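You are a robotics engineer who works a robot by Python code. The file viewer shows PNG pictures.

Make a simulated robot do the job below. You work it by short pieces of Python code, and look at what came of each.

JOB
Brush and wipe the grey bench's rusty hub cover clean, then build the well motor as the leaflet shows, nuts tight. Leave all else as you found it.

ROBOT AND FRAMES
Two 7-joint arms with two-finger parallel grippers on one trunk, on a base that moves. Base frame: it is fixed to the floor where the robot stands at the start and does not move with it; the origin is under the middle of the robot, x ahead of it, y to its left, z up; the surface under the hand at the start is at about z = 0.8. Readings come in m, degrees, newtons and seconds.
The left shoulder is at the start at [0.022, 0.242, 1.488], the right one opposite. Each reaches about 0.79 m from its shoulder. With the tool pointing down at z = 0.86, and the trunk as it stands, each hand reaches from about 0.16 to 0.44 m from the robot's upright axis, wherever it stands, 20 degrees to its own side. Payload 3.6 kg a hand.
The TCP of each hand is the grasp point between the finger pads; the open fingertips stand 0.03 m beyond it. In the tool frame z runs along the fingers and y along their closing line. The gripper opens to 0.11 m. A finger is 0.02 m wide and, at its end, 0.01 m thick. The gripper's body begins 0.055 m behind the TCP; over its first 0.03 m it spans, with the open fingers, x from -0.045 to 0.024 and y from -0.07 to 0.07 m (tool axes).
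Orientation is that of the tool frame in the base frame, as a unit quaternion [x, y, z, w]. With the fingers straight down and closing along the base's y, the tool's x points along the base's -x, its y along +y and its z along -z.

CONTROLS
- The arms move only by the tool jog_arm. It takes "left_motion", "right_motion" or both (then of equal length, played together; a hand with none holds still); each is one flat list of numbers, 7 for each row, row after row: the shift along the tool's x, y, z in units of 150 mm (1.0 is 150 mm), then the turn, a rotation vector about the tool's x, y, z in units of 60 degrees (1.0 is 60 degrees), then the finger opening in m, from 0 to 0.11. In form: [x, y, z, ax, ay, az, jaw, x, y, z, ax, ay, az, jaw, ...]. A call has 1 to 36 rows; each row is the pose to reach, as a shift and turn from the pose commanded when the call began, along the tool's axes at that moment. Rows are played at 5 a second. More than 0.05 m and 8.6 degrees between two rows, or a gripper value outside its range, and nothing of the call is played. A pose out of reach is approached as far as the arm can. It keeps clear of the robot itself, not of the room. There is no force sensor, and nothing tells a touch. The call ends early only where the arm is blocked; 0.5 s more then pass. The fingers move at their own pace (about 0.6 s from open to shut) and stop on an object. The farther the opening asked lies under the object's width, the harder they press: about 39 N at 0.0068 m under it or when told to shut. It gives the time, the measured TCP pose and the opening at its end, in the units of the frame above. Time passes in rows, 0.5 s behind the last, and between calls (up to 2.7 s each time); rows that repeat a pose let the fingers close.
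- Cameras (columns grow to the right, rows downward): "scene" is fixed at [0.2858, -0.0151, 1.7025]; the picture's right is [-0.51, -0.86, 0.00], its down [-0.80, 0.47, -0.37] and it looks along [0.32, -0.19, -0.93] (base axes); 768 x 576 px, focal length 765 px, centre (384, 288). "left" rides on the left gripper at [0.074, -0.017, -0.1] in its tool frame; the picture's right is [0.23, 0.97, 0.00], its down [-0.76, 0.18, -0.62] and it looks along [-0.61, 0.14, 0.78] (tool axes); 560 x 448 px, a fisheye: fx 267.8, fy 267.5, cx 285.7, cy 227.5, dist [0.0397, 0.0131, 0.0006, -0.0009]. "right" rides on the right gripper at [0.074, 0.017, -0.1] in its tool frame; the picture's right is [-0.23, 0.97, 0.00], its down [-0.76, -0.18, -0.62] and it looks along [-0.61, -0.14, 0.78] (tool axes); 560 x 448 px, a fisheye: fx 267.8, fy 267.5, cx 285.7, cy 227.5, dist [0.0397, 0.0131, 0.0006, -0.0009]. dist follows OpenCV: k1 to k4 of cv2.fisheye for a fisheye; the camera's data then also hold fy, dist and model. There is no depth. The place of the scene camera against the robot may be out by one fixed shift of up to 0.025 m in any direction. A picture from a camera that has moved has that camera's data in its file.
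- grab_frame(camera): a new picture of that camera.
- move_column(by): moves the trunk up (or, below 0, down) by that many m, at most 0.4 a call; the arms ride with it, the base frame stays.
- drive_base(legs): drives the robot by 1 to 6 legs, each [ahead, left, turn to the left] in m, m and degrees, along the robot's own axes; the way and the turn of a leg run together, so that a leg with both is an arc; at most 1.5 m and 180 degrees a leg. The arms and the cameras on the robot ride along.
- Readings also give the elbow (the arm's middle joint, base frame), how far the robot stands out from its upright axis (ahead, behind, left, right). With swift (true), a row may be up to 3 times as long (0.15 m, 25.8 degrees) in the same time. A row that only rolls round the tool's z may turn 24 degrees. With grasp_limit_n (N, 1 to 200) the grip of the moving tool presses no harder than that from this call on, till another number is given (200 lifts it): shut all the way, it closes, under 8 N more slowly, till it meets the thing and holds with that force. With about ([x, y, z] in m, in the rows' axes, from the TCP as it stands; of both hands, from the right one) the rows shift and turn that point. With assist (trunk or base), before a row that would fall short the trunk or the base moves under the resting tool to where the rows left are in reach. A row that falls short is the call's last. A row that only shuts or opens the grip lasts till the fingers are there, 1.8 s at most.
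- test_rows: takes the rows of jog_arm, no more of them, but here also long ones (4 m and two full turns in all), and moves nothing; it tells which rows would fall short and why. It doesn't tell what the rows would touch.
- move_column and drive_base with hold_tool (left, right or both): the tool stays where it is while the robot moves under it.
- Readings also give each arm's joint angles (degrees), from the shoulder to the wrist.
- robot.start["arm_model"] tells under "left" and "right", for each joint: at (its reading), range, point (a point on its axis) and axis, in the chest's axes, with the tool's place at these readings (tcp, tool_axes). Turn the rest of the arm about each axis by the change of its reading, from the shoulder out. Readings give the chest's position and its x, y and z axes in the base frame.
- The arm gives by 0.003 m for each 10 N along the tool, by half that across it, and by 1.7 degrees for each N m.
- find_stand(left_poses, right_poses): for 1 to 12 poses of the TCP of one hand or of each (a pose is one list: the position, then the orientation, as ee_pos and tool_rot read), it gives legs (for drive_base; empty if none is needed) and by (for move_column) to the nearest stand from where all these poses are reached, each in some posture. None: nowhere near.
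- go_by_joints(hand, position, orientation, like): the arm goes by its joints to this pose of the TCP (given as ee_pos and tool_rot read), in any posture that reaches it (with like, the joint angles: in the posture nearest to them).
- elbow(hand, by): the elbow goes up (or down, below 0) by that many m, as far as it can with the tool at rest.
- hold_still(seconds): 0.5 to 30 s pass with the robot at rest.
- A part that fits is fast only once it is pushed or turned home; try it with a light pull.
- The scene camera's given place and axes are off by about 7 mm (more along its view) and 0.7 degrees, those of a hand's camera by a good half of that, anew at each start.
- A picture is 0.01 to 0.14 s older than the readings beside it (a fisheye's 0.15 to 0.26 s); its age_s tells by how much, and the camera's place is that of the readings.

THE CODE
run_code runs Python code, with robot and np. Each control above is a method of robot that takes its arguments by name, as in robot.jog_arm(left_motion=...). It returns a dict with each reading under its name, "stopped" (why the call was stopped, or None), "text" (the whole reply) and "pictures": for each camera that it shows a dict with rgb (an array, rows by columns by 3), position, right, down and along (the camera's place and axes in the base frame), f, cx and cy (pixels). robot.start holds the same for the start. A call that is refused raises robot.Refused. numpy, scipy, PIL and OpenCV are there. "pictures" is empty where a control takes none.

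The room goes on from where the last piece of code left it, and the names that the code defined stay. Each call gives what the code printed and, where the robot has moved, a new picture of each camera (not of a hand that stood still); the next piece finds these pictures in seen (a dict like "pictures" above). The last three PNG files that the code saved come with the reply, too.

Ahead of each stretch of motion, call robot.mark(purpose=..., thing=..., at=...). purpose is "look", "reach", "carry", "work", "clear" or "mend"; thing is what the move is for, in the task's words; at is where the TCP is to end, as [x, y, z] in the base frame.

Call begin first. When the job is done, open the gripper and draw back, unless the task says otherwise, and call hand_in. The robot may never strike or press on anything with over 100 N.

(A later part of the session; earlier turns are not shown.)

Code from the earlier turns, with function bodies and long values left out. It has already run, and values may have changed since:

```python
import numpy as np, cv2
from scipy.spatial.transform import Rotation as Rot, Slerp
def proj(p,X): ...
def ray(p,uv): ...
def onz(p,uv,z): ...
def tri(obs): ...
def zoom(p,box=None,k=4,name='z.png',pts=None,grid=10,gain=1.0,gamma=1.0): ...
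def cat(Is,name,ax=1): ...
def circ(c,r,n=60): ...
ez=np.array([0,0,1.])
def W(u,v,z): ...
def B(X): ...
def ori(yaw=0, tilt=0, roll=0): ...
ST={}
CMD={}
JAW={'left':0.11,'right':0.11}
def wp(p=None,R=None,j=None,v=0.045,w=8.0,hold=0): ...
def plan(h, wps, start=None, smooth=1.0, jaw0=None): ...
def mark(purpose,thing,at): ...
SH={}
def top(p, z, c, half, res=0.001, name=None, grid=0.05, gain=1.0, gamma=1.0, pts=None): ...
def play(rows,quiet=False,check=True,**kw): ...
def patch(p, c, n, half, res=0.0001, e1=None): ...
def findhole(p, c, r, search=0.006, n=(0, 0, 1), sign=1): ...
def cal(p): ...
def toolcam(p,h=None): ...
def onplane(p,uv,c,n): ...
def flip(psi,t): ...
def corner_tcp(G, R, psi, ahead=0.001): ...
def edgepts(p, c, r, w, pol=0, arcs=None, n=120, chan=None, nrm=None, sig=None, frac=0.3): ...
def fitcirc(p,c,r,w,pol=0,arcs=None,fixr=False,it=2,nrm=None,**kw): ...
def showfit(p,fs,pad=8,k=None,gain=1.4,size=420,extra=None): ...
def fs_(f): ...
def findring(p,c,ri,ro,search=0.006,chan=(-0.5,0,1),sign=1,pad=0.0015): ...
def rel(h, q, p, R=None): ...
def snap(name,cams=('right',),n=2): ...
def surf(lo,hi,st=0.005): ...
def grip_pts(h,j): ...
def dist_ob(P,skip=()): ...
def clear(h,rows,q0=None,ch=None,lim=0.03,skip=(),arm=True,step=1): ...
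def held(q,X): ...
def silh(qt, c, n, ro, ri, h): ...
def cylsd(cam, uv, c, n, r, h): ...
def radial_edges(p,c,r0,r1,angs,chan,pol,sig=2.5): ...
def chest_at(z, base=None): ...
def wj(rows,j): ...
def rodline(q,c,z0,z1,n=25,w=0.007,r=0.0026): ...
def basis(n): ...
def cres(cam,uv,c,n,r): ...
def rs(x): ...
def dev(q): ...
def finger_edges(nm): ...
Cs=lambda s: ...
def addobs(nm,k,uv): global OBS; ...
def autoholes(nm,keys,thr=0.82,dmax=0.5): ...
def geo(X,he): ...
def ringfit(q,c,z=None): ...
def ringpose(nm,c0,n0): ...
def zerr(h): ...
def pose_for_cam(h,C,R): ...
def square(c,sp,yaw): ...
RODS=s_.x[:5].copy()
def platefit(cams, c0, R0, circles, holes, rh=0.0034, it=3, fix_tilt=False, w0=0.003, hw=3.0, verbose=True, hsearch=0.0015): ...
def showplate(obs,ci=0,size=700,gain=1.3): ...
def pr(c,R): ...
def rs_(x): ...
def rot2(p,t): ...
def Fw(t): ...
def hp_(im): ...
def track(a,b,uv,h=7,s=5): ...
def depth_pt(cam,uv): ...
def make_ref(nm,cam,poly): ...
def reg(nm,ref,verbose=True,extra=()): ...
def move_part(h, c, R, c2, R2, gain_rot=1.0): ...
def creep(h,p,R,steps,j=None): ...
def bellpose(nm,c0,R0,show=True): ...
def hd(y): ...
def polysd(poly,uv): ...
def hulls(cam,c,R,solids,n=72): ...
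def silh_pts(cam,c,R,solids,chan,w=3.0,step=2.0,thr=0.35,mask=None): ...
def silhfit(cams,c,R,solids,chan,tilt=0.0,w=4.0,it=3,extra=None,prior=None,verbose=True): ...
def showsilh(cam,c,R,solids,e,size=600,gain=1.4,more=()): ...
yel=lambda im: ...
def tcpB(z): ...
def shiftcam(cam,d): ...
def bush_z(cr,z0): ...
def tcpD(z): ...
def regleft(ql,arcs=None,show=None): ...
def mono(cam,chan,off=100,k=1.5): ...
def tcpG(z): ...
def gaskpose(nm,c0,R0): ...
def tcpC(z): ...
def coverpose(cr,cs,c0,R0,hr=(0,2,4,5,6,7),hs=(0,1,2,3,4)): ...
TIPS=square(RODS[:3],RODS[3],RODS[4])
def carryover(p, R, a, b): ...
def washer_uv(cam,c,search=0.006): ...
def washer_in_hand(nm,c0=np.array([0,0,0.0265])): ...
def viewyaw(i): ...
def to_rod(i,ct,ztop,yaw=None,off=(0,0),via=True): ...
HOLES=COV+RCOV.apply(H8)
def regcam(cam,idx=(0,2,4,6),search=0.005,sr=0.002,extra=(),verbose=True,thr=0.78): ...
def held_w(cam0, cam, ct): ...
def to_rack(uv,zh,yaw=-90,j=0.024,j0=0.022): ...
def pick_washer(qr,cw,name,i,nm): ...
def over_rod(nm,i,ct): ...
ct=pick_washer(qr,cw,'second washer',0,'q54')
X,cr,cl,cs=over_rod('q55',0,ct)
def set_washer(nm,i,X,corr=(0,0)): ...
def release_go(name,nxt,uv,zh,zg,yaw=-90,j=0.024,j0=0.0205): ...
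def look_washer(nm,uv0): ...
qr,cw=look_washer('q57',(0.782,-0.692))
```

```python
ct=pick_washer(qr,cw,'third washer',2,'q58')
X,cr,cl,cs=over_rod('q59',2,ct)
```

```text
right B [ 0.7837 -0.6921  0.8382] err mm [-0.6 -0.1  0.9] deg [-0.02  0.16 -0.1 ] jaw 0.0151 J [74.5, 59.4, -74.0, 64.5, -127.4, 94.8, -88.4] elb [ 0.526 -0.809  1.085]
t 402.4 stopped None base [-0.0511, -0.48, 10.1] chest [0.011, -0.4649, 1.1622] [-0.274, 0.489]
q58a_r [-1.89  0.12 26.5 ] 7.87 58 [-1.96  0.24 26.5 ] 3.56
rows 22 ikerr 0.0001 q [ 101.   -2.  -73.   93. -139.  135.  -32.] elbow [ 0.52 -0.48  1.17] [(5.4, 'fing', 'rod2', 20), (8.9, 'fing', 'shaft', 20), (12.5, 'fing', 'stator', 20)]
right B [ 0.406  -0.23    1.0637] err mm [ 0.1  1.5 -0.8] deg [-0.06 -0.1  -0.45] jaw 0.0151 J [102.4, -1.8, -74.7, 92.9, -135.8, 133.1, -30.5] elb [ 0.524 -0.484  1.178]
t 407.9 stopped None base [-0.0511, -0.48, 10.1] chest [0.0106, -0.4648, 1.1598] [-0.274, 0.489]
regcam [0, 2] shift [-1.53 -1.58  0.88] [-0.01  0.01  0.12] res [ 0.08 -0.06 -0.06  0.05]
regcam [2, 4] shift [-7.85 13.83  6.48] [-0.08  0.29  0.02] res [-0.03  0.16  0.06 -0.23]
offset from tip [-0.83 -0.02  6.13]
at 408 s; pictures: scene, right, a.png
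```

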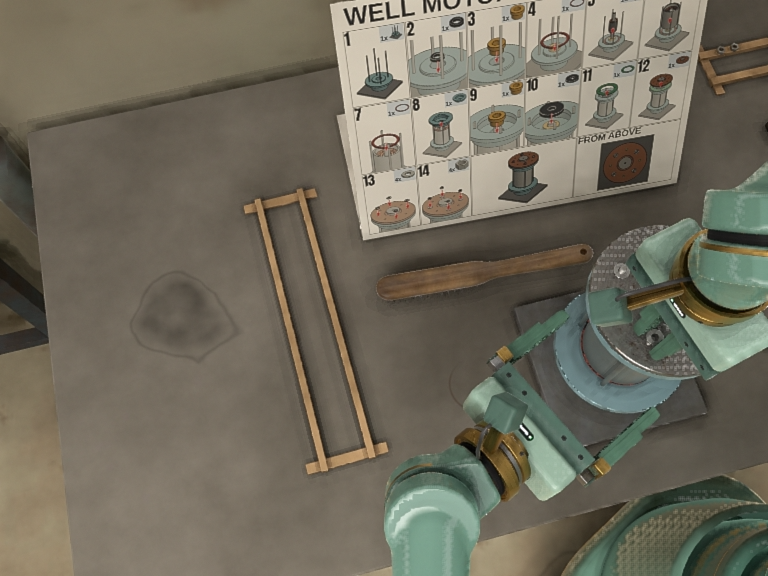

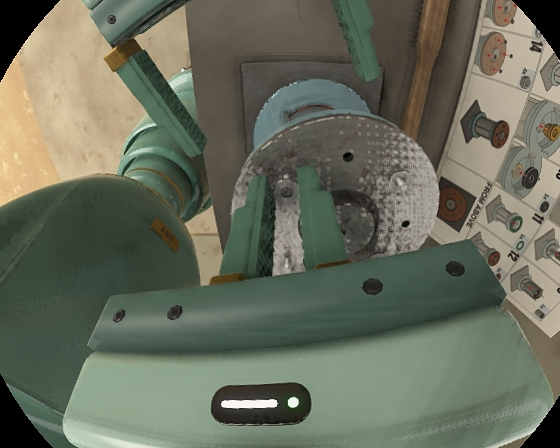

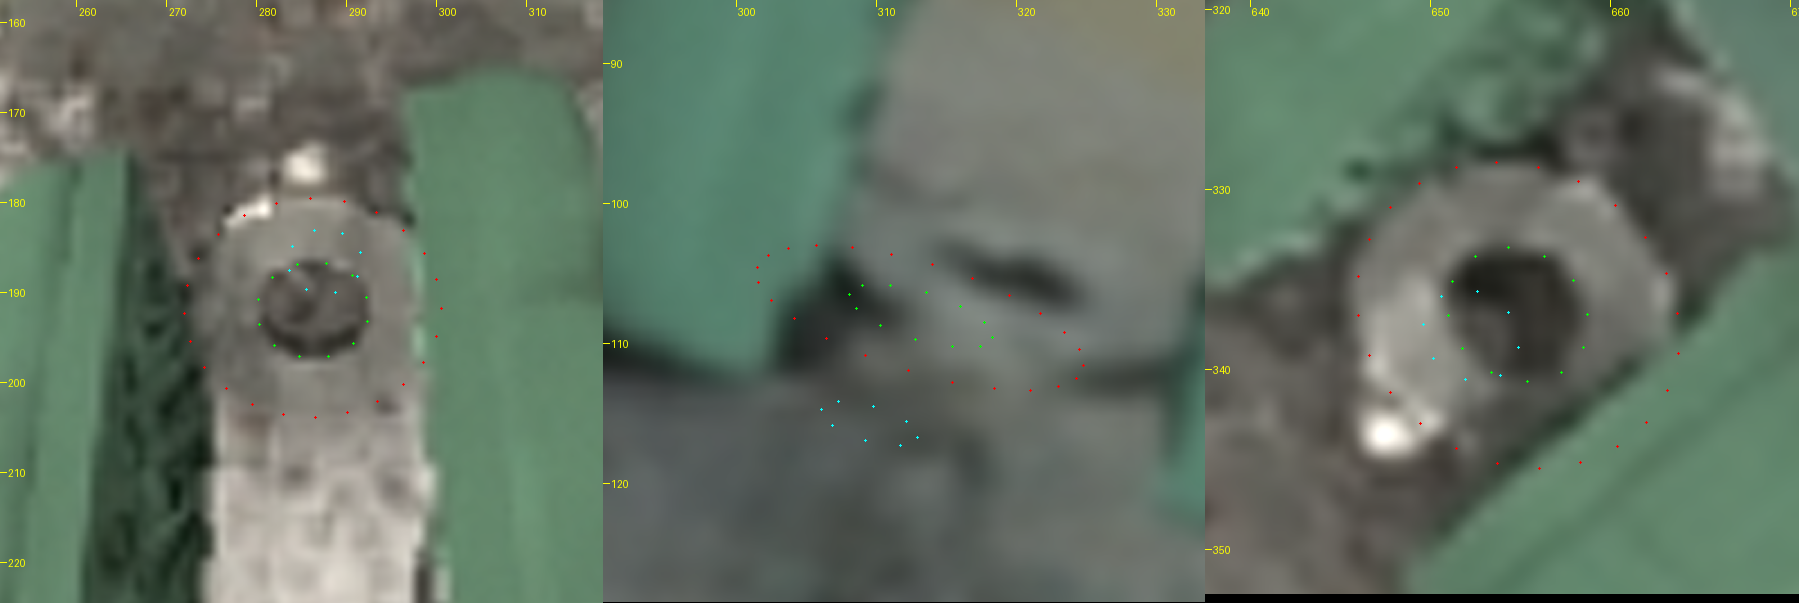

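```python
def depth_pt(cam,uv):
    d=ray(cam,uv); o=cam['position']; db=B(d); ob=B(o); best=3
    if db[2]<0:
        t=(0.81-ob[2])/db[2]; P=ob+t*db; best=t if P[0]>0.283 else (0-ob[2])/db[2]
    if db[0]>0: best=min(best,(0.96-ob[0])/db[0])
    n=np.array([1,-0.057,-0.095/0.305]); t=((np.array([0.6625,-0.24,0.8])-ob)@n)/(db@n); P=ob+t*db
    if t>0 and 0.8<P[2]<1.1 and -0.45<P[1]<-0.02: best=min(best,t)
    for c,r,z0,z1 in [(RODS[:2],0.075,0.855,0.865),(RODS[:2],0.049,0.865,0.978),(RODS[:2],0.058,0.978,1.003),(RODS[:2],0.078,1.0,1.022)]:
        ts=np.arange(0.08,0.5,0.001); P=ob+ts[:,None]*db; m=(np.hypot(*(P[:,:2]-c).T)<r)&(P[:,2]>z0)&(P[:,2]<z1)
        if m.any(): best=min(best,ts[m][0])
    return o+best*d
cl0=regcam(cal('q48_l'),idx=(0,2,4),thr=0.6)
REFL=make_ref('q48_l',cl0,[[(15,130),(60,40),(150,15),(185,140),(130,190),(80,225),(20,250)],[(180,105),(230,150),(370,135),(392,150),(380,188),(350,200),(335,272),(200,250),(198,160)]])
def regl(nm):
    c=reg(nm,REFL); 
    # touch up on whichever cover holes are in sight
    return c
cl=regl('q59_l'); print([ (i,(findhole(cl,HOLES[i],0.0031,search=0.002)[0]-proj(cl,HOLES[i])).round(2)) for i in (0,2) if findhole(cl,HOLES[i],0.0031,search=0.002)[0] is not None])
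uv,sc=findhole(cl,X,0.0035,search=0.004); print(uv,sc)
X2,e=tri([(cr,proj(cr,X)),(cl,uv)]); print('stereo',(B(X2-TIPS[2])*1000).round(2),e)
for nm in ('q51_l','q55_l'):
    c_=regl(nm); print([ (i,(findhole(c_,HOLES[i],0.0031,search=0.002)[0]-proj(c_,HOLES[i])).round(2)) for i in (0,2,4) if findhole(c_,HOLES[i],0.0031,search=0.002)[0] is not None])
u0=proj(cl,X); zoom(cl,(u0[0]-25,u0[1]-20,u0[0]+25,u0[1]+30),14,'a.png',pts=[proj(cl,circ(X2,0.008,24)),proj(cl,circ(X2,0.0035,12)),proj(cl,circ(TIPS[2],0.0024,8))],gain=1.4)
```

```text
regcam [0, 2, 4] shift [-2.56  0.32  0.26] [-0.08  0.03  0.39] res [-0.11 -0.08  0.11  0.17 -0.02 -0.08]
reg q59_l n 163 near 29 shift [-0.09  0.28 -0.13] [0.01 0.01 0.02] mad 0.03 near res [-0.    0.01]
[(0, array([0.34, 0.05])), (2, array([ 0.33, -0.2 ]))]
[320.0306 105.3832] 0.9384710192680359
stereo [-1.11  0.88  7.8 ] [[-0.5, 0.2], [-0.5, -0.1]]
reg q51_l n 174 near 39 shift [ 0.06  0.15 -0.25] [0.01 0.04 0.04] mad 0.03 near res [-0.06 -0.01]
[(0, array([0.31, 0.01])), (2, array([0.53, 0.12])), (4, array([0.24, 0.05]))]
reg q55_l n 163 near 30 shift [-0.18  0.23 -0.13] [-0.    0.    0.03] mad 0.02 near res [-0.05  0.01]
[(0, array([-0.5,  0.1])), (2, array([0.36, 0.26])), (4, array([0.33, 0.15]))]
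at 408 s; pictures: a.png
```

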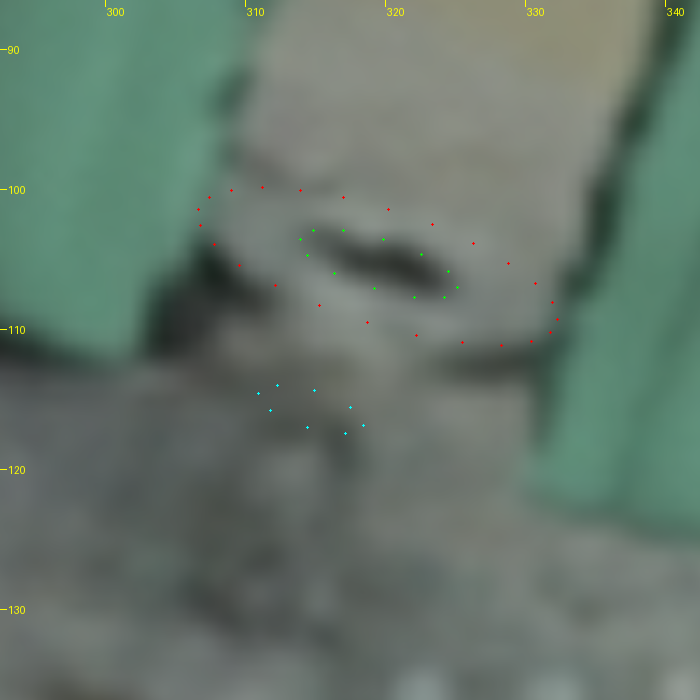

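```python
set_washer('q60',2,np.r_[(TIPS[2]+W(-0.0009,0.0008,0))[:2],X[2]+0.0003])
```

```text
right B [ 0.4069 -0.2315  1.0526] err mm [0.1 0.8 0.3] deg [-0.06 -0.1  -0.45] jaw 0.0151 J [100.9, -1.3, -75.4, 93.8, -136.4, 131.9, -29.8] elb [ 0.524 -0.483  1.169]
t 409.6 stopped None base [-0.0511, -0.48, 10.1] chest [0.0105, -0.4647, 1.1598] [-0.274, 0.489]
at 410 s; pictures: scene, right, a.png
```

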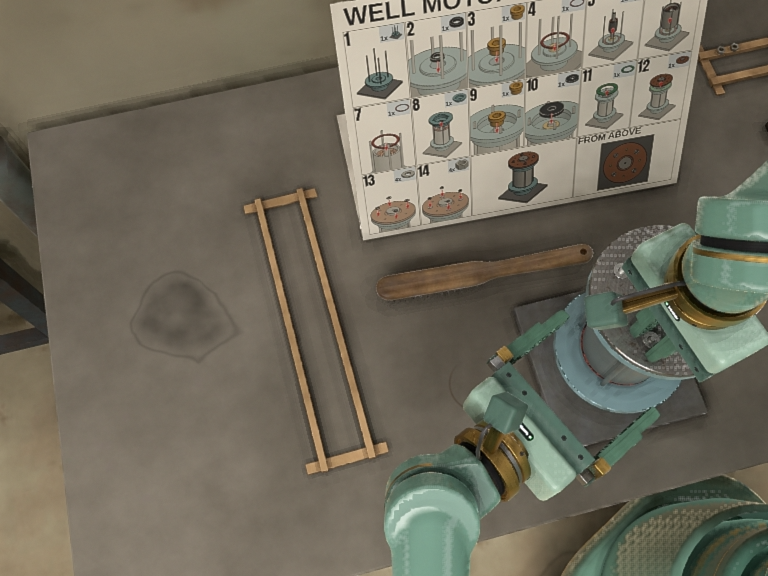

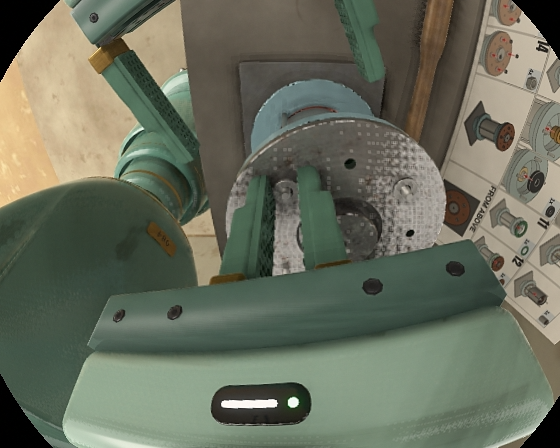

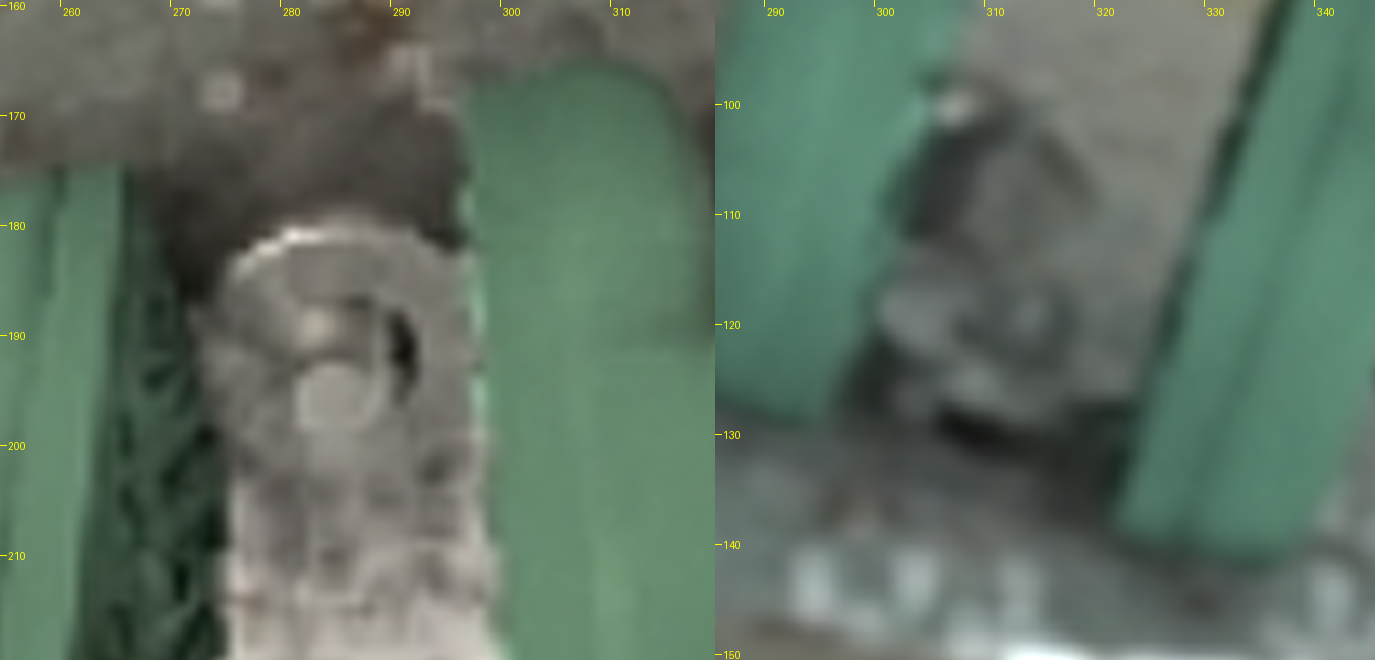

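```python
release_go('third washer','fourth washer',(0.783,-0.7418),0.853,0.837)
qr,cw=look_washer('q61',(0.783,-0.7418))
```

```text
rows 21 ikerr 0.0000 q [  78.   65.  -79.   63. -122.   94.  -94.] elbow [ 0.51 -0.83  1.1 ] []
right B [ 0.7834 -0.7436  0.854 ] err mm [ 0.4 -1.8  1. ] deg [-0.11  0.23 -0.1 ] jaw 0.024 J [77.6, 64.8, -77.9, 63.3, -123.0, 94.2, -94.2] elb [ 0.516 -0.83   1.103]
t 415.1 stopped None base [-0.0511, -0.48, 10.1] chest [0.0093, -0.4665, 1.1617] [-0.274, 0.489]
[ 0.5205 -2.7502  0.8273]
[ 0.7833 -0.7441  0.8106] 0.9268382787704468 c [ 783.42 -744.09  810.6 ] r 7.97 n 118/120 rms 0.17
at 415 s; pictures: scene, right, a.png
```

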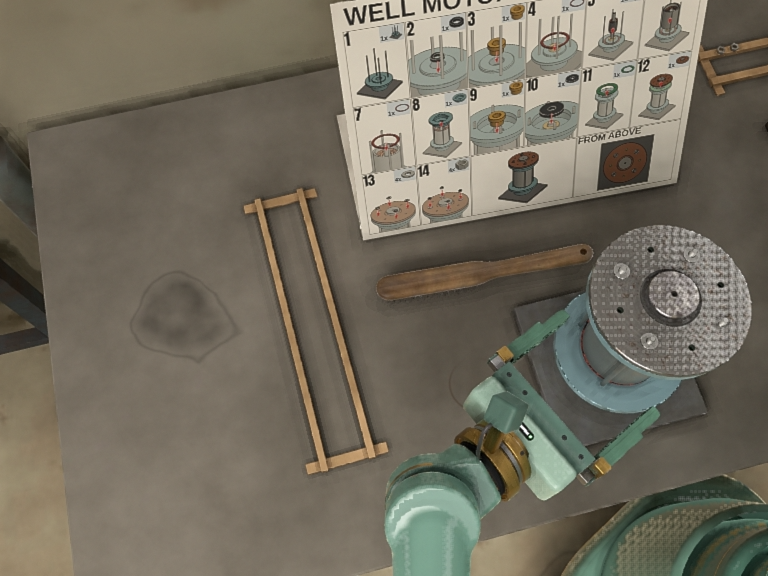

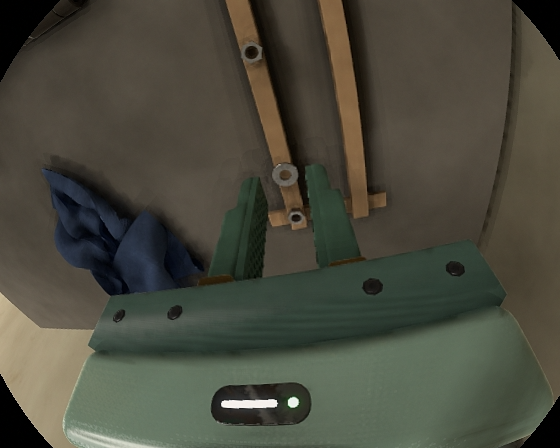

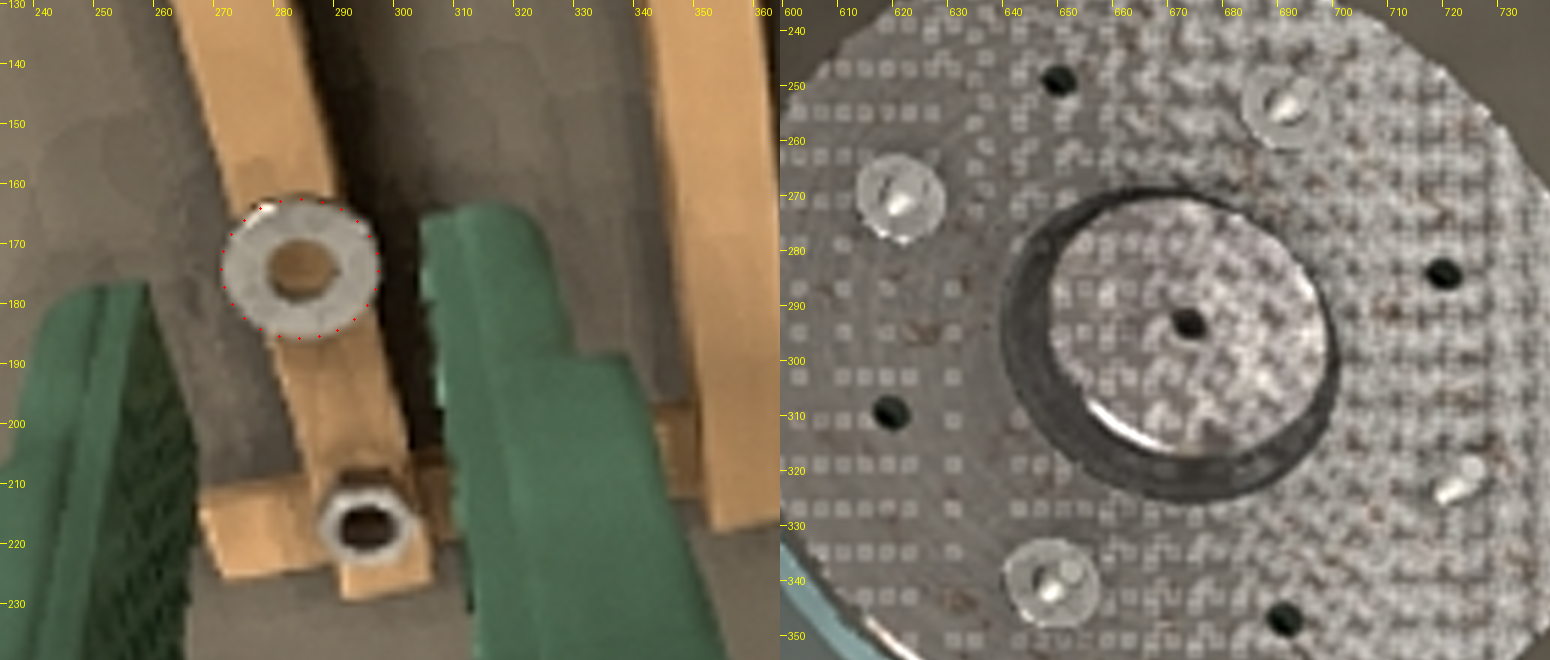

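```python
def over_rod(nm,i,ct,rh=0.0035):
    snap(nm,('left','right','scene')); qr=cal(nm+'_r'); cr=regcam(qr); cl=reg(nm+'_l',REFL); cs=cal(nm+'_s')
    X=held_w(qr,cr,ct); print('offset from tip',(B(X-TIPS[i])*1000).round(2))
    uv,sc=findhole(cl,X,rh,search=0.005)
    if uv is not None:
        X2,e=tri([(cr,proj(cr,X)),(cl,uv-[0.3,0.05])]); print('stereo',(B(X2-TIPS[i])*1000).round(2),e,round(sc,2))
    else: X2=X
    Is=[]
    for c_,k in ((cr,9),(cl,14),(cs,18)):
        uv=proj(c_,X2); h=300/k; Is.append(zoom(c_,(uv[0]-h,uv[1]-h,uv[0]+h,uv[1]+h),k,None,pts=[proj(c_,circ(X2,0.008,24)),proj(c_,circ(X2,rh,12)),proj(c_,circ(TIPS[i],0.0024,8))],grid=10,gain=1.3))
    cat(Is,'a.png'); return X,X2,cr,cl,cs
ct=pick_washer(qr,cw,'fourth washer',3,'q62')
X,X2,cr,cl,cs=over_rod('q63',3,ct)
```

```text
right B [ 0.7819 -0.7424  0.8365] err mm [-0.8 -1.1  0.2] deg [-0.21  0.3  -0.1 ] jaw 0.0152 J [75.4, 63.9, -77.7, 62.0, -122.0, 91.6, -93.5] elb [ 0.514 -0.828  1.096]
t 417.2 stopped None base [-0.0511, -0.48, 10.1] chest [0.0093, -0.4666, 1.1617] [-0.274, 0.489]
q62a_r [-1.32  0.04 26.5 ] 7.88 64 [-1.51  0.23 26.5 ] 3.57
rows 21 ikerr 0.0001 q [ 100.    9.  -72.  110. -135.  136.  -22.] elbow [ 0.55 -0.54  1.17] [(2.3, 'fing', 'shaft', 19), (5.2, 'fing', 'rod3', 19), (12.5, 'fing', 'stator', 19)]
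right B [ 0.4073 -0.3031  1.0642] err mm [ 1.   0.7 -0.3] deg [-0.32 -0.07 -0.12] jaw 0.0152 J [100.3, 9.3, -72.1, 110.3, -134.2, 136.1, -22.0] elb [ 0.553 -0.536  1.17 ]
t 421.9 stopped None base [-0.0511, -0.48, 10.1] chest [0.011, -0.4663, 1.1621] [-0.274, 0.489]
regcam [0, 2, 4, 6] shift [-1.02 -0.79  0.73] [0.04 0.08 0.06] res [-0.11 -0.02  0.05 -0.16  0.05  0.3  -0.02 -0.01]
reg q63_l n 163 near 30 shift [ 0.06  0.08 -0.2 ] [0.01 0.   0.02] mad 0.03 near res [-0.01  0.01]
offset from tip [-0.08 -1.01  7.14]
stereo [-0.08 -0.39  8.19] [[-0.1, 0.0], [-0.0, -0.0]] 0.88
at 422 s; pictures: scene, right, a.png
```

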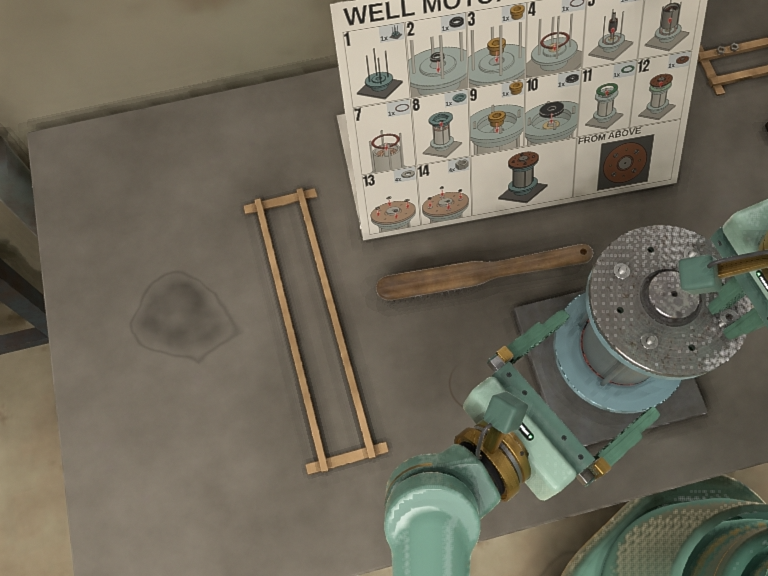

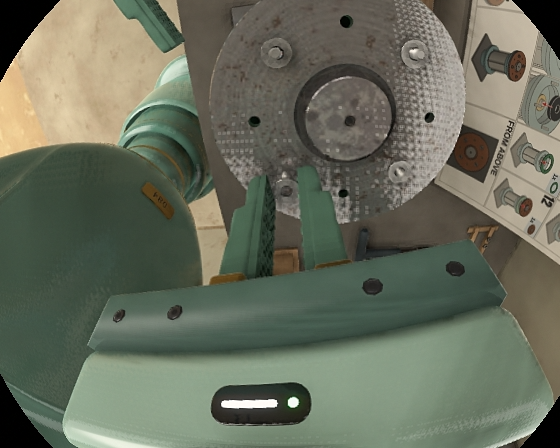

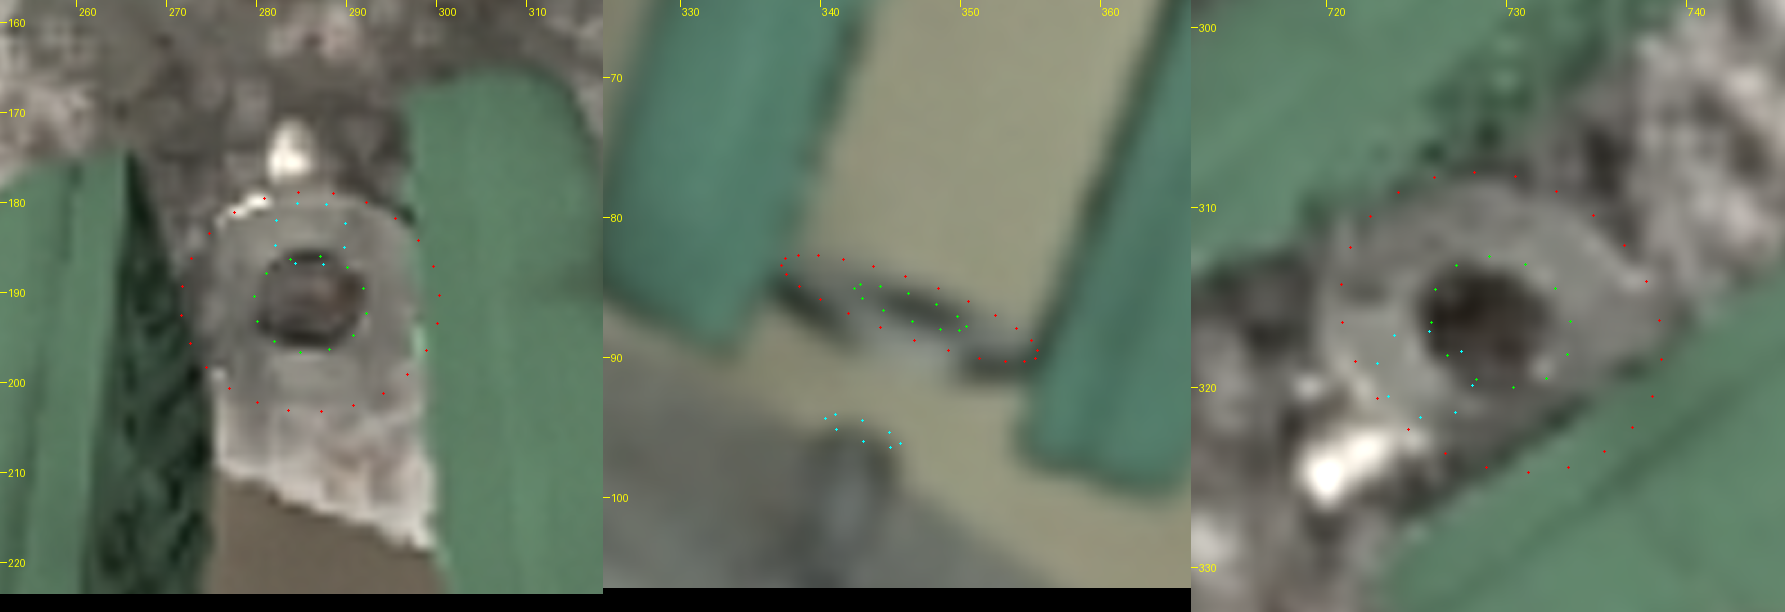

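```python
set_washer('q64',3,np.r_[(TIPS[3]+W(0.0001,-0.0003,0))[:2],X[2]])
# nut places and flats from the pictures taken on the way
def findnut(cam,c0,search=0.004):
    uv,sc=findhole(cam,c0,0.003,search=search); c=onz(cam,uv,c0[2])
    o,Xg,Yg,e1,e2,_=patch(cam,c,ez,0.008,0.0001); g=o@np.array([-0.4,0.2,1.0],np.float32); best=[]
    for a in range(0,60):
        d=np.max([Xg*np.cos(np.radians(a+60*k))+Yg*np.sin(np.radians(a+60*k)) for k in range(6)],0); T=1/(1+np.exp((d-0.005)/0.0002)); m=(np.hypot(Xg,Yg)>0.004)&(np.hypot(Xg,Yg)<0.0066)
        best.append(np.corrcoef(T[m],g[m])[0,1])
    return c,int(np.argmax(best)),sc,max(best)
Is=[]
for nm,uvs in (('q48_r',[(0.8245,-0.58),(0.8245,-0.60)]),('q53_r',[(0.8245,-0.58),(0.8245,-0.60),(0.782,-0.669)]),('q57_r',[(0.784,-0.669)]),('q61_r',[(0.783,-0.671),(0.783,-0.774)])):
    for uv in uvs:
        c,a,sc,b=findnut(cal(nm),W(uv[0],uv[1],0.814)); print(nm,B(c).round(4),'flat normal',a,round(sc,2),round(b,2)); Is.append(top(cal(nm),0.814,B(c)[:2],0.009,0.00008,None,grid=None,gain=1.4))
cat(Is,'b.png')
```

```text
right B [ 0.4064 -0.3014  1.0516] err mm [0.2 2.1 0. ] deg [-0.16 -0.04 -0.12] jaw 0.0152 J [98.7, 9.5, -73.1, 111.0, -135.1, 134.8, -21.1] elb [ 0.556 -0.537  1.16 ]
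t 423.4 stopped None base [-0.0511, -0.48, 10.1] chest [0.011, -0.4663, 1.1621] [-0.274, 0.489]
q48_r [ 0.8254 -0.5777  0.814 ] flat normal 36 0.89 0.92
q48_r [ 0.8254 -0.5981  0.814 ] flat normal 21 0.85 0.91
q53_r [ 0.8245 -0.5781  0.814 ] flat normal 36 0.88 0.9
q53_r [ 0.8245 -0.5984  0.814 ] flat normal 21 0.9 0.82
q53_r [ 0.7823 -0.6684  0.814 ] flat normal 40 0.88 0.87
q57_r [ 0.7847 -0.6688  0.814 ] flat normal 41 0.9 0.88
q61_r [ 0.7835 -0.6707  0.814 ] flat normal 41 0.92 0.89
q61_r [ 0.7835 -0.7754  0.814 ] flat normal 23 0.94 0.89
at 423 s; pictures: scene, right, a.png, b.png
```

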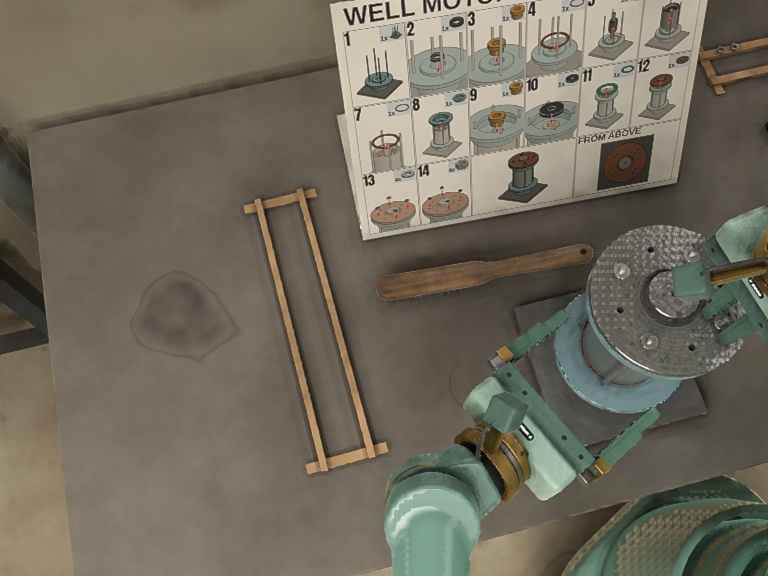

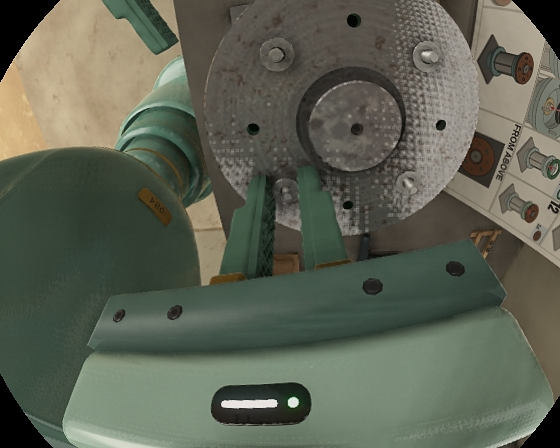

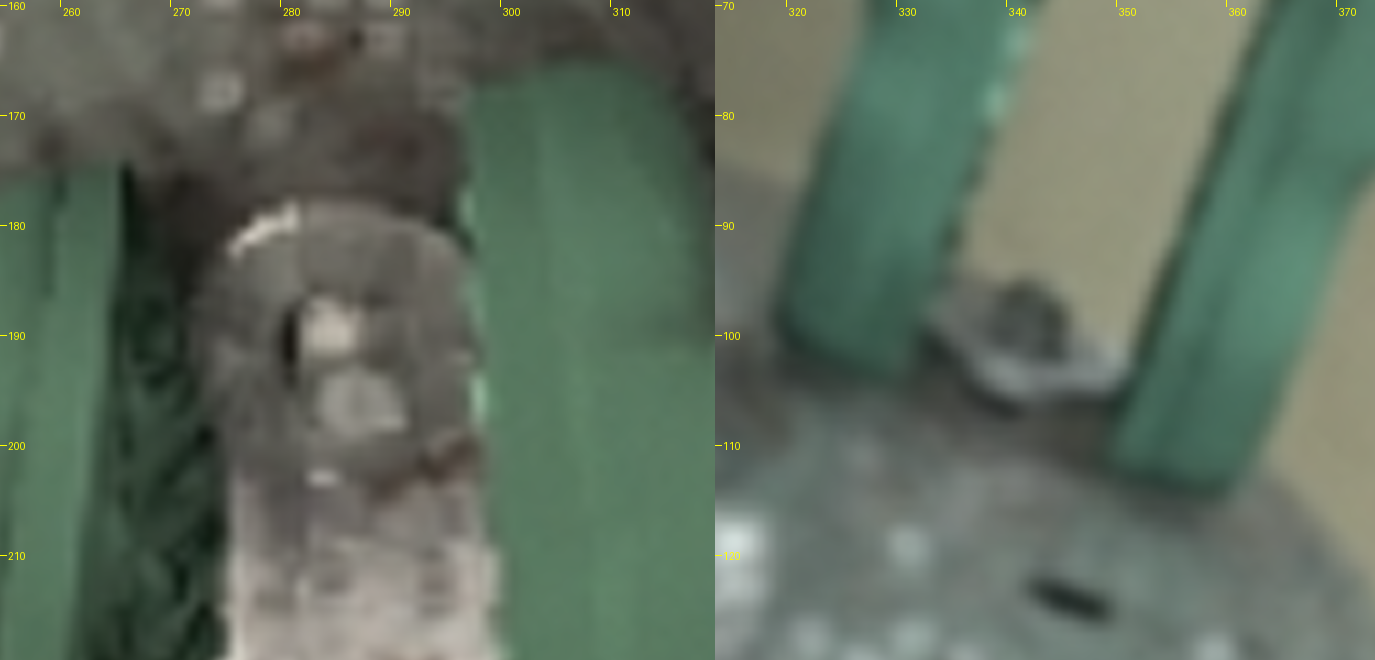

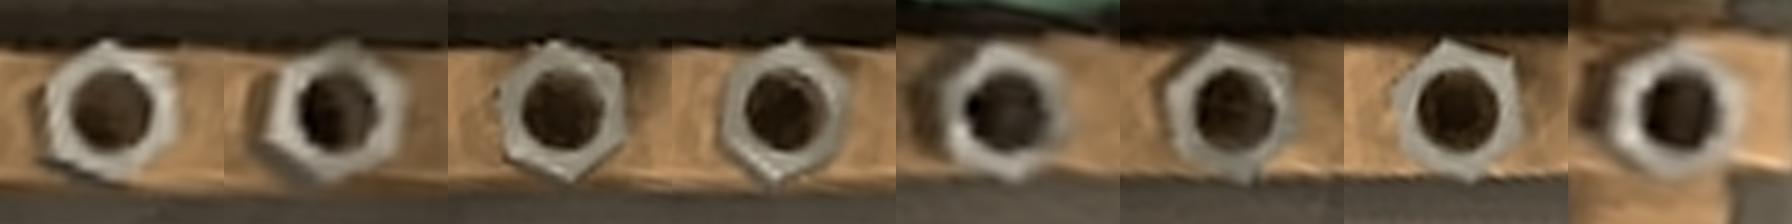

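```python
release_go('fourth washer','first nut',(0.783,-0.6692),0.852,0.8395,yaw=-49,j=0.018)
def look_nut(nm,uv0):
    snap(nm,('right','scene','left')); qr=cal(nm+'_r'); print(dev(qr)); c,a,sc,b=findnut(qr,W(uv0[0],uv0[1],0.814)); print(B(c),'flat normal',a,round(sc,2),round(b,2),'hole',fs_(fitcirc(qr,c,0.003,0.001,1,n=60)))
    hexp=c+np.array([0.00577*hd(a+30+60*k) for k in range(6)])
    cat([zoom(qr,(255,145,325,215),10,None,gain=1.4,pts=[proj(qr,hexp),proj(qr,hexp-[0,0,0.005])]),zoom(SH[nm+'_s'],(600,235,740,355),5.8,None,gain=1.1)],'a.png'); return qr,c,a
qr,cn,an=look_nut('q65',(0.783,-0.6692))
```

```text
rows 18 ikerr 0.0000 q [  82.   59.  -84.   67. -122.   93. -125.] elbow [ 0.53 -0.8   1.11] []
right B [ 0.7815 -0.6696  0.8537] err mm [-1.5 -0.4  1.7] deg [-0.47  0.02 -0.09] jaw 0.0202 J [81.8, 58.7, -83.5, 66.8, -123.4, 93.7, -124.9] elb [ 0.534 -0.803  1.102]
t 428.7 stopped None base [-0.0511, -0.48, 10.1] chest [0.0101, -0.4652, 1.1628] [-0.274, 0.489]
[-1.2411  0.5437  0.3243]
[ 0.7819 -0.6688  0.814 ] flat normal 41 0.88 0.87 hole c [ 782.11 -668.84  814.  ] r 3.27 n 60/60 rms 0.12
at 429 s; pictures: scene, right, a.png
```

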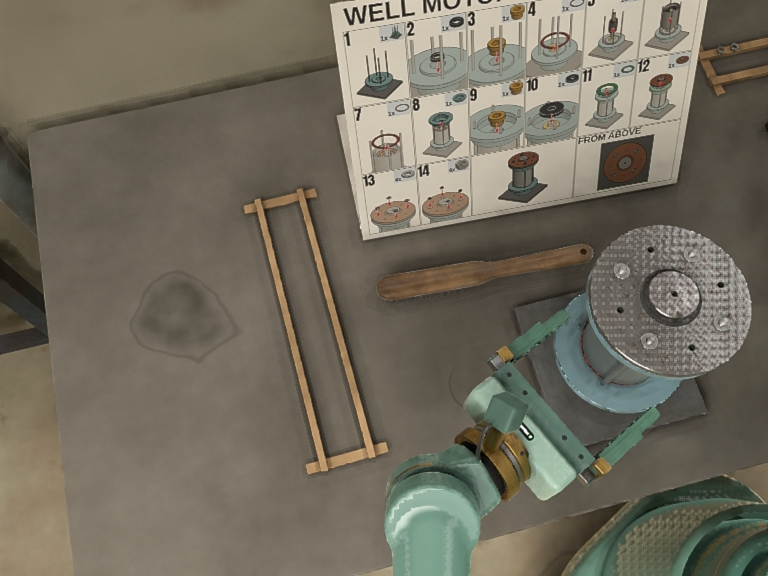

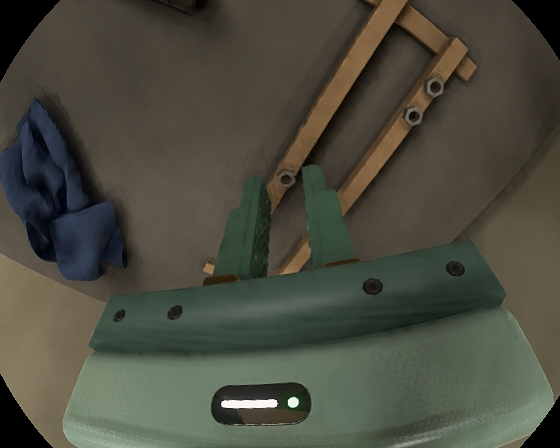

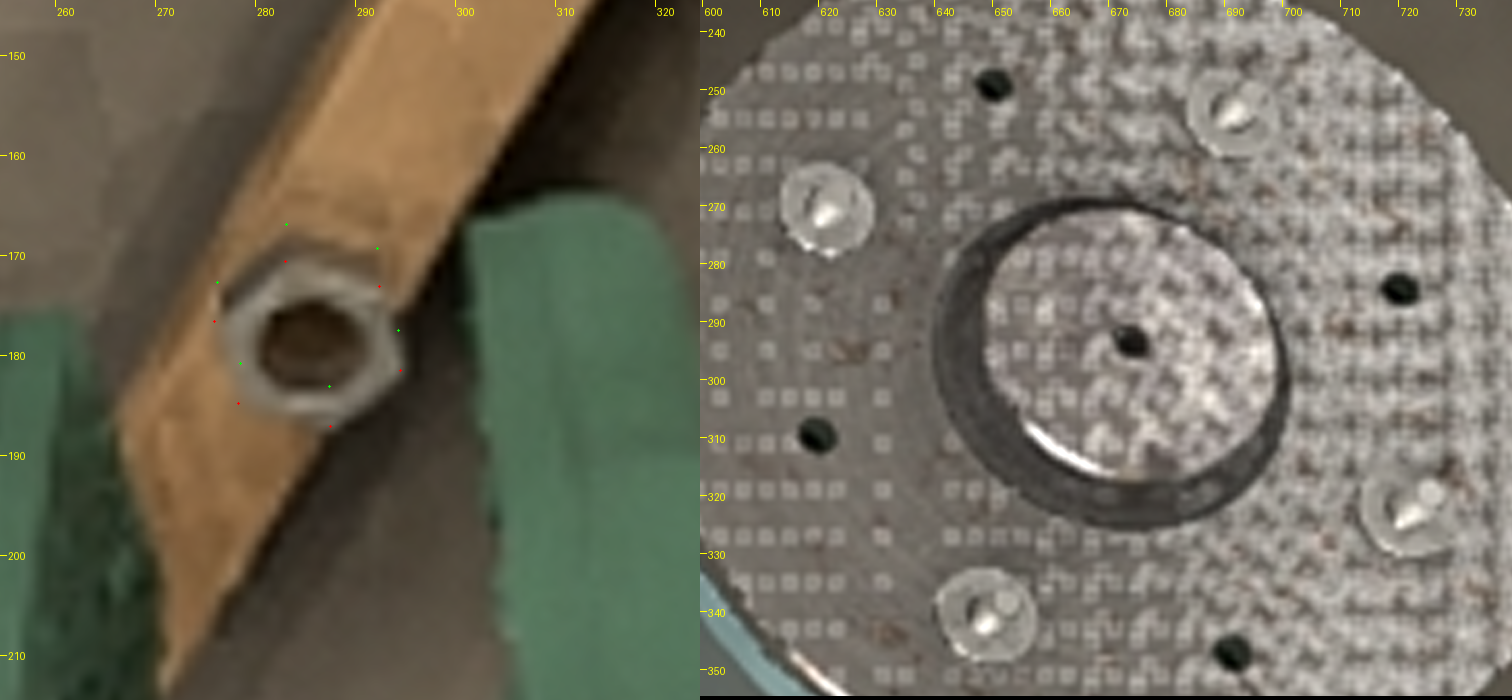

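```python
def pick_nut(qr,cn,nm):
    cn=onz(qr,proj(qr,cn),0.8146); pc=rel('right',qr,np.r_[cn[:2],0.8392]); p,R=CMD['right']
    play({'right':[(p+(pc-p)*[1,1,s],R,JAW['right']) for s in (0.4,0.8,0.96,1.0)]+[(pc,R,0.0)]},grasp_limit_n=18)
    snap(nm,('right',)); print(dev(cal(nm+'_r'))); return pc,R
def nut_in_hand(nm,z=0.0252,show='a.png'):
    tc=toolcam(nm); uv,sc=findhole(tc,np.array([0,0,z]),0.003,search=0.003); c=onz(tc,uv,z); f=fitcirc(tc,c,0.0032,0.0008,1,n=60); print(nm,(c*1000).round(2),round(sc,2),(f['c']*1000).round(2),round(f['r']*1000,2))
    hexp=c+np.array([[0.00577*np.cos(a),0.00577*np.sin(a),0] for a in np.radians(60*np.arange(6))])
    if show: zoom(tc,(258,165,313,215),14,show,pts=[proj(tc,hexp),proj(tc,hexp+[0,0,0.0048]),f['uv']],gain=1.5)
    return (c+f['c'])/2
pc,R=pick_nut(qr,cn,'q66'); ctN=nut_in_hand('q66_r')
```

```text
right B [ 0.7821 -0.6691  0.8398] err mm [-0.8 -0.1  0.9] deg [-0.03 -0.11  0.07] jaw 0.0092 J [80.0, 58.1, -83.1, 65.5, -122.6, 91.5, -124.8] elb [ 0.532 -0.799  1.096]
t 430.4 stopped None base [-0.0511, -0.48, 10.1] chest [0.0101, -0.4653, 1.1628] [-0.274, 0.489]
[-1.0297 -0.2502  1.2816]
q66_r [ 0.3   0.68 25.2 ] 0.75 [ 0.29  1.19 25.2 ] 3.08
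at 430 s; pictures: scene, right, a.png
```

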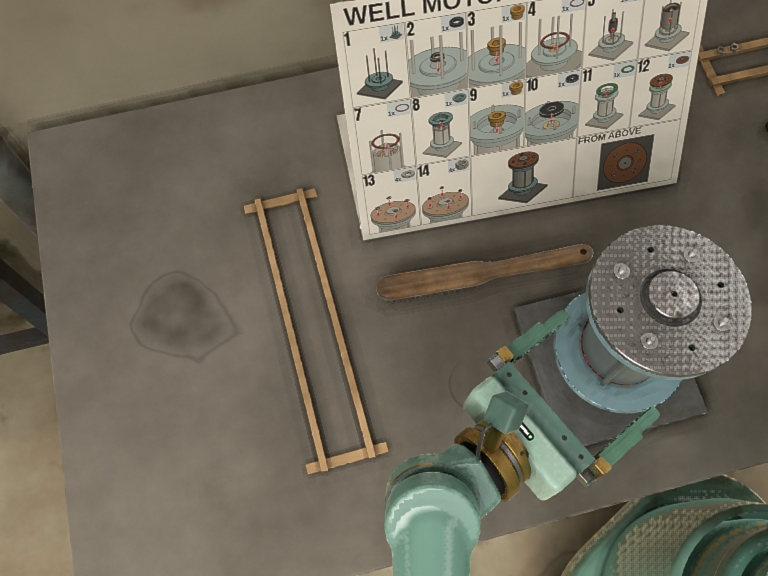

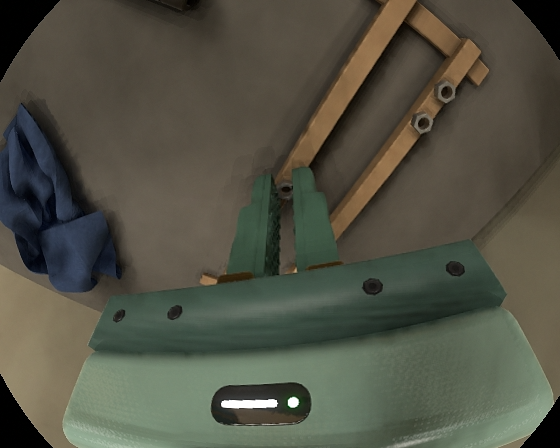

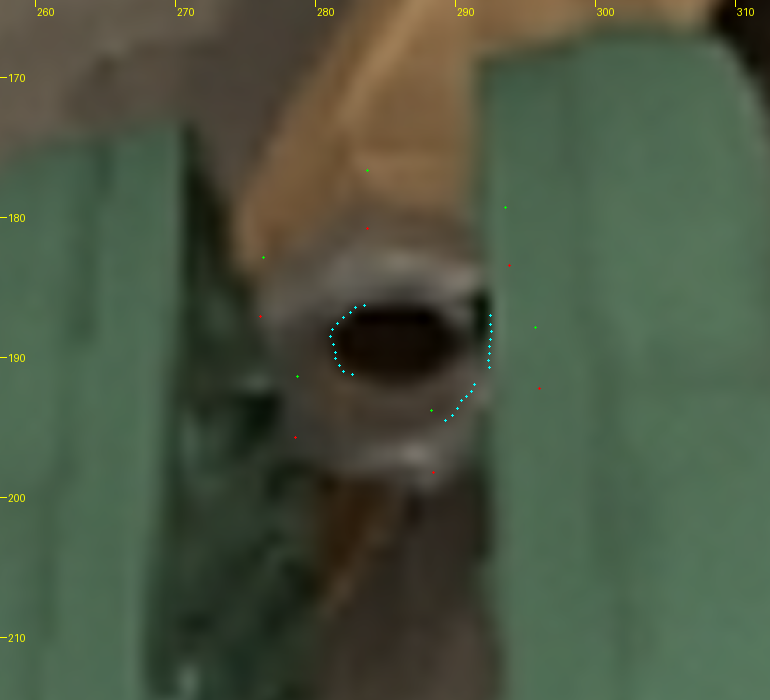

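```python
import inspect
snap('q67',('right','scene','left'),n=3)
tc=toolcam('q67_r')
c=np.array([-0.0005,0.0002,0.0252])
hexp=c+np.array([[0.00577*np.cos(a),0.00577*np.sin(a),0] for a in np.radians(60*np.arange(6))])
zoom(tc,(250,155,322,225),12,'a.png',gain=1.5)
zoom(tc,(250,155,322,225),12,'b.png',pts=[proj(tc,hexp),proj(tc,hexp+[0,0,0.0048]),proj(tc,circ(c,0.003,20))],gain=1.5)
zoom(SH['q67_s'],(0,0,768,576),1.5,'c.png',grid=100)
print(ST['text'])
```

```text
clock: 430.4
left_ee_pos: [0.3273, -0.2714, 1.0016]
left_tool_rot: [0.569, -0.495, 0.496, 0.43]
left_gripper_width: 0.1081
left_joint angles: [35.7, 57.7, -36.5, 116.1, 152.5, -61.5, 121.5]
left_elbow: [0.0448, 0.0421, 1.0077]
right_ee_pos: [0.5674, -0.8588, 0.8398]
right_tool_rot: [0.537, 0.844, 0.0, 0.001]
right_gripper_width: 0.0092
right_joint angles: [80.0, 58.1, -83.1, 65.5, -122.6, 91.5, -124.8]
right_elbow: [0.2908, -0.9149, 1.0962]
right joints allow a turn about the tool's z of: [310.0, -50.0]
trunk travel left (down, up): [-0.274, 0.489]
robot x, y, heading: [-0.0511, -0.48, 10.1]
stands out: [0.602, 0.325, 0.575, 0.56]
chest position: [0.0101, -0.4653, 1.1628]
chest axes: [[0.9704, 0.1712, -0.1702], [-0.1737, 0.9848, 0.0001], [0.1677, 0.0295, 0.9854]]
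at 430 s; pictures: a.png, b.png, c.png
```

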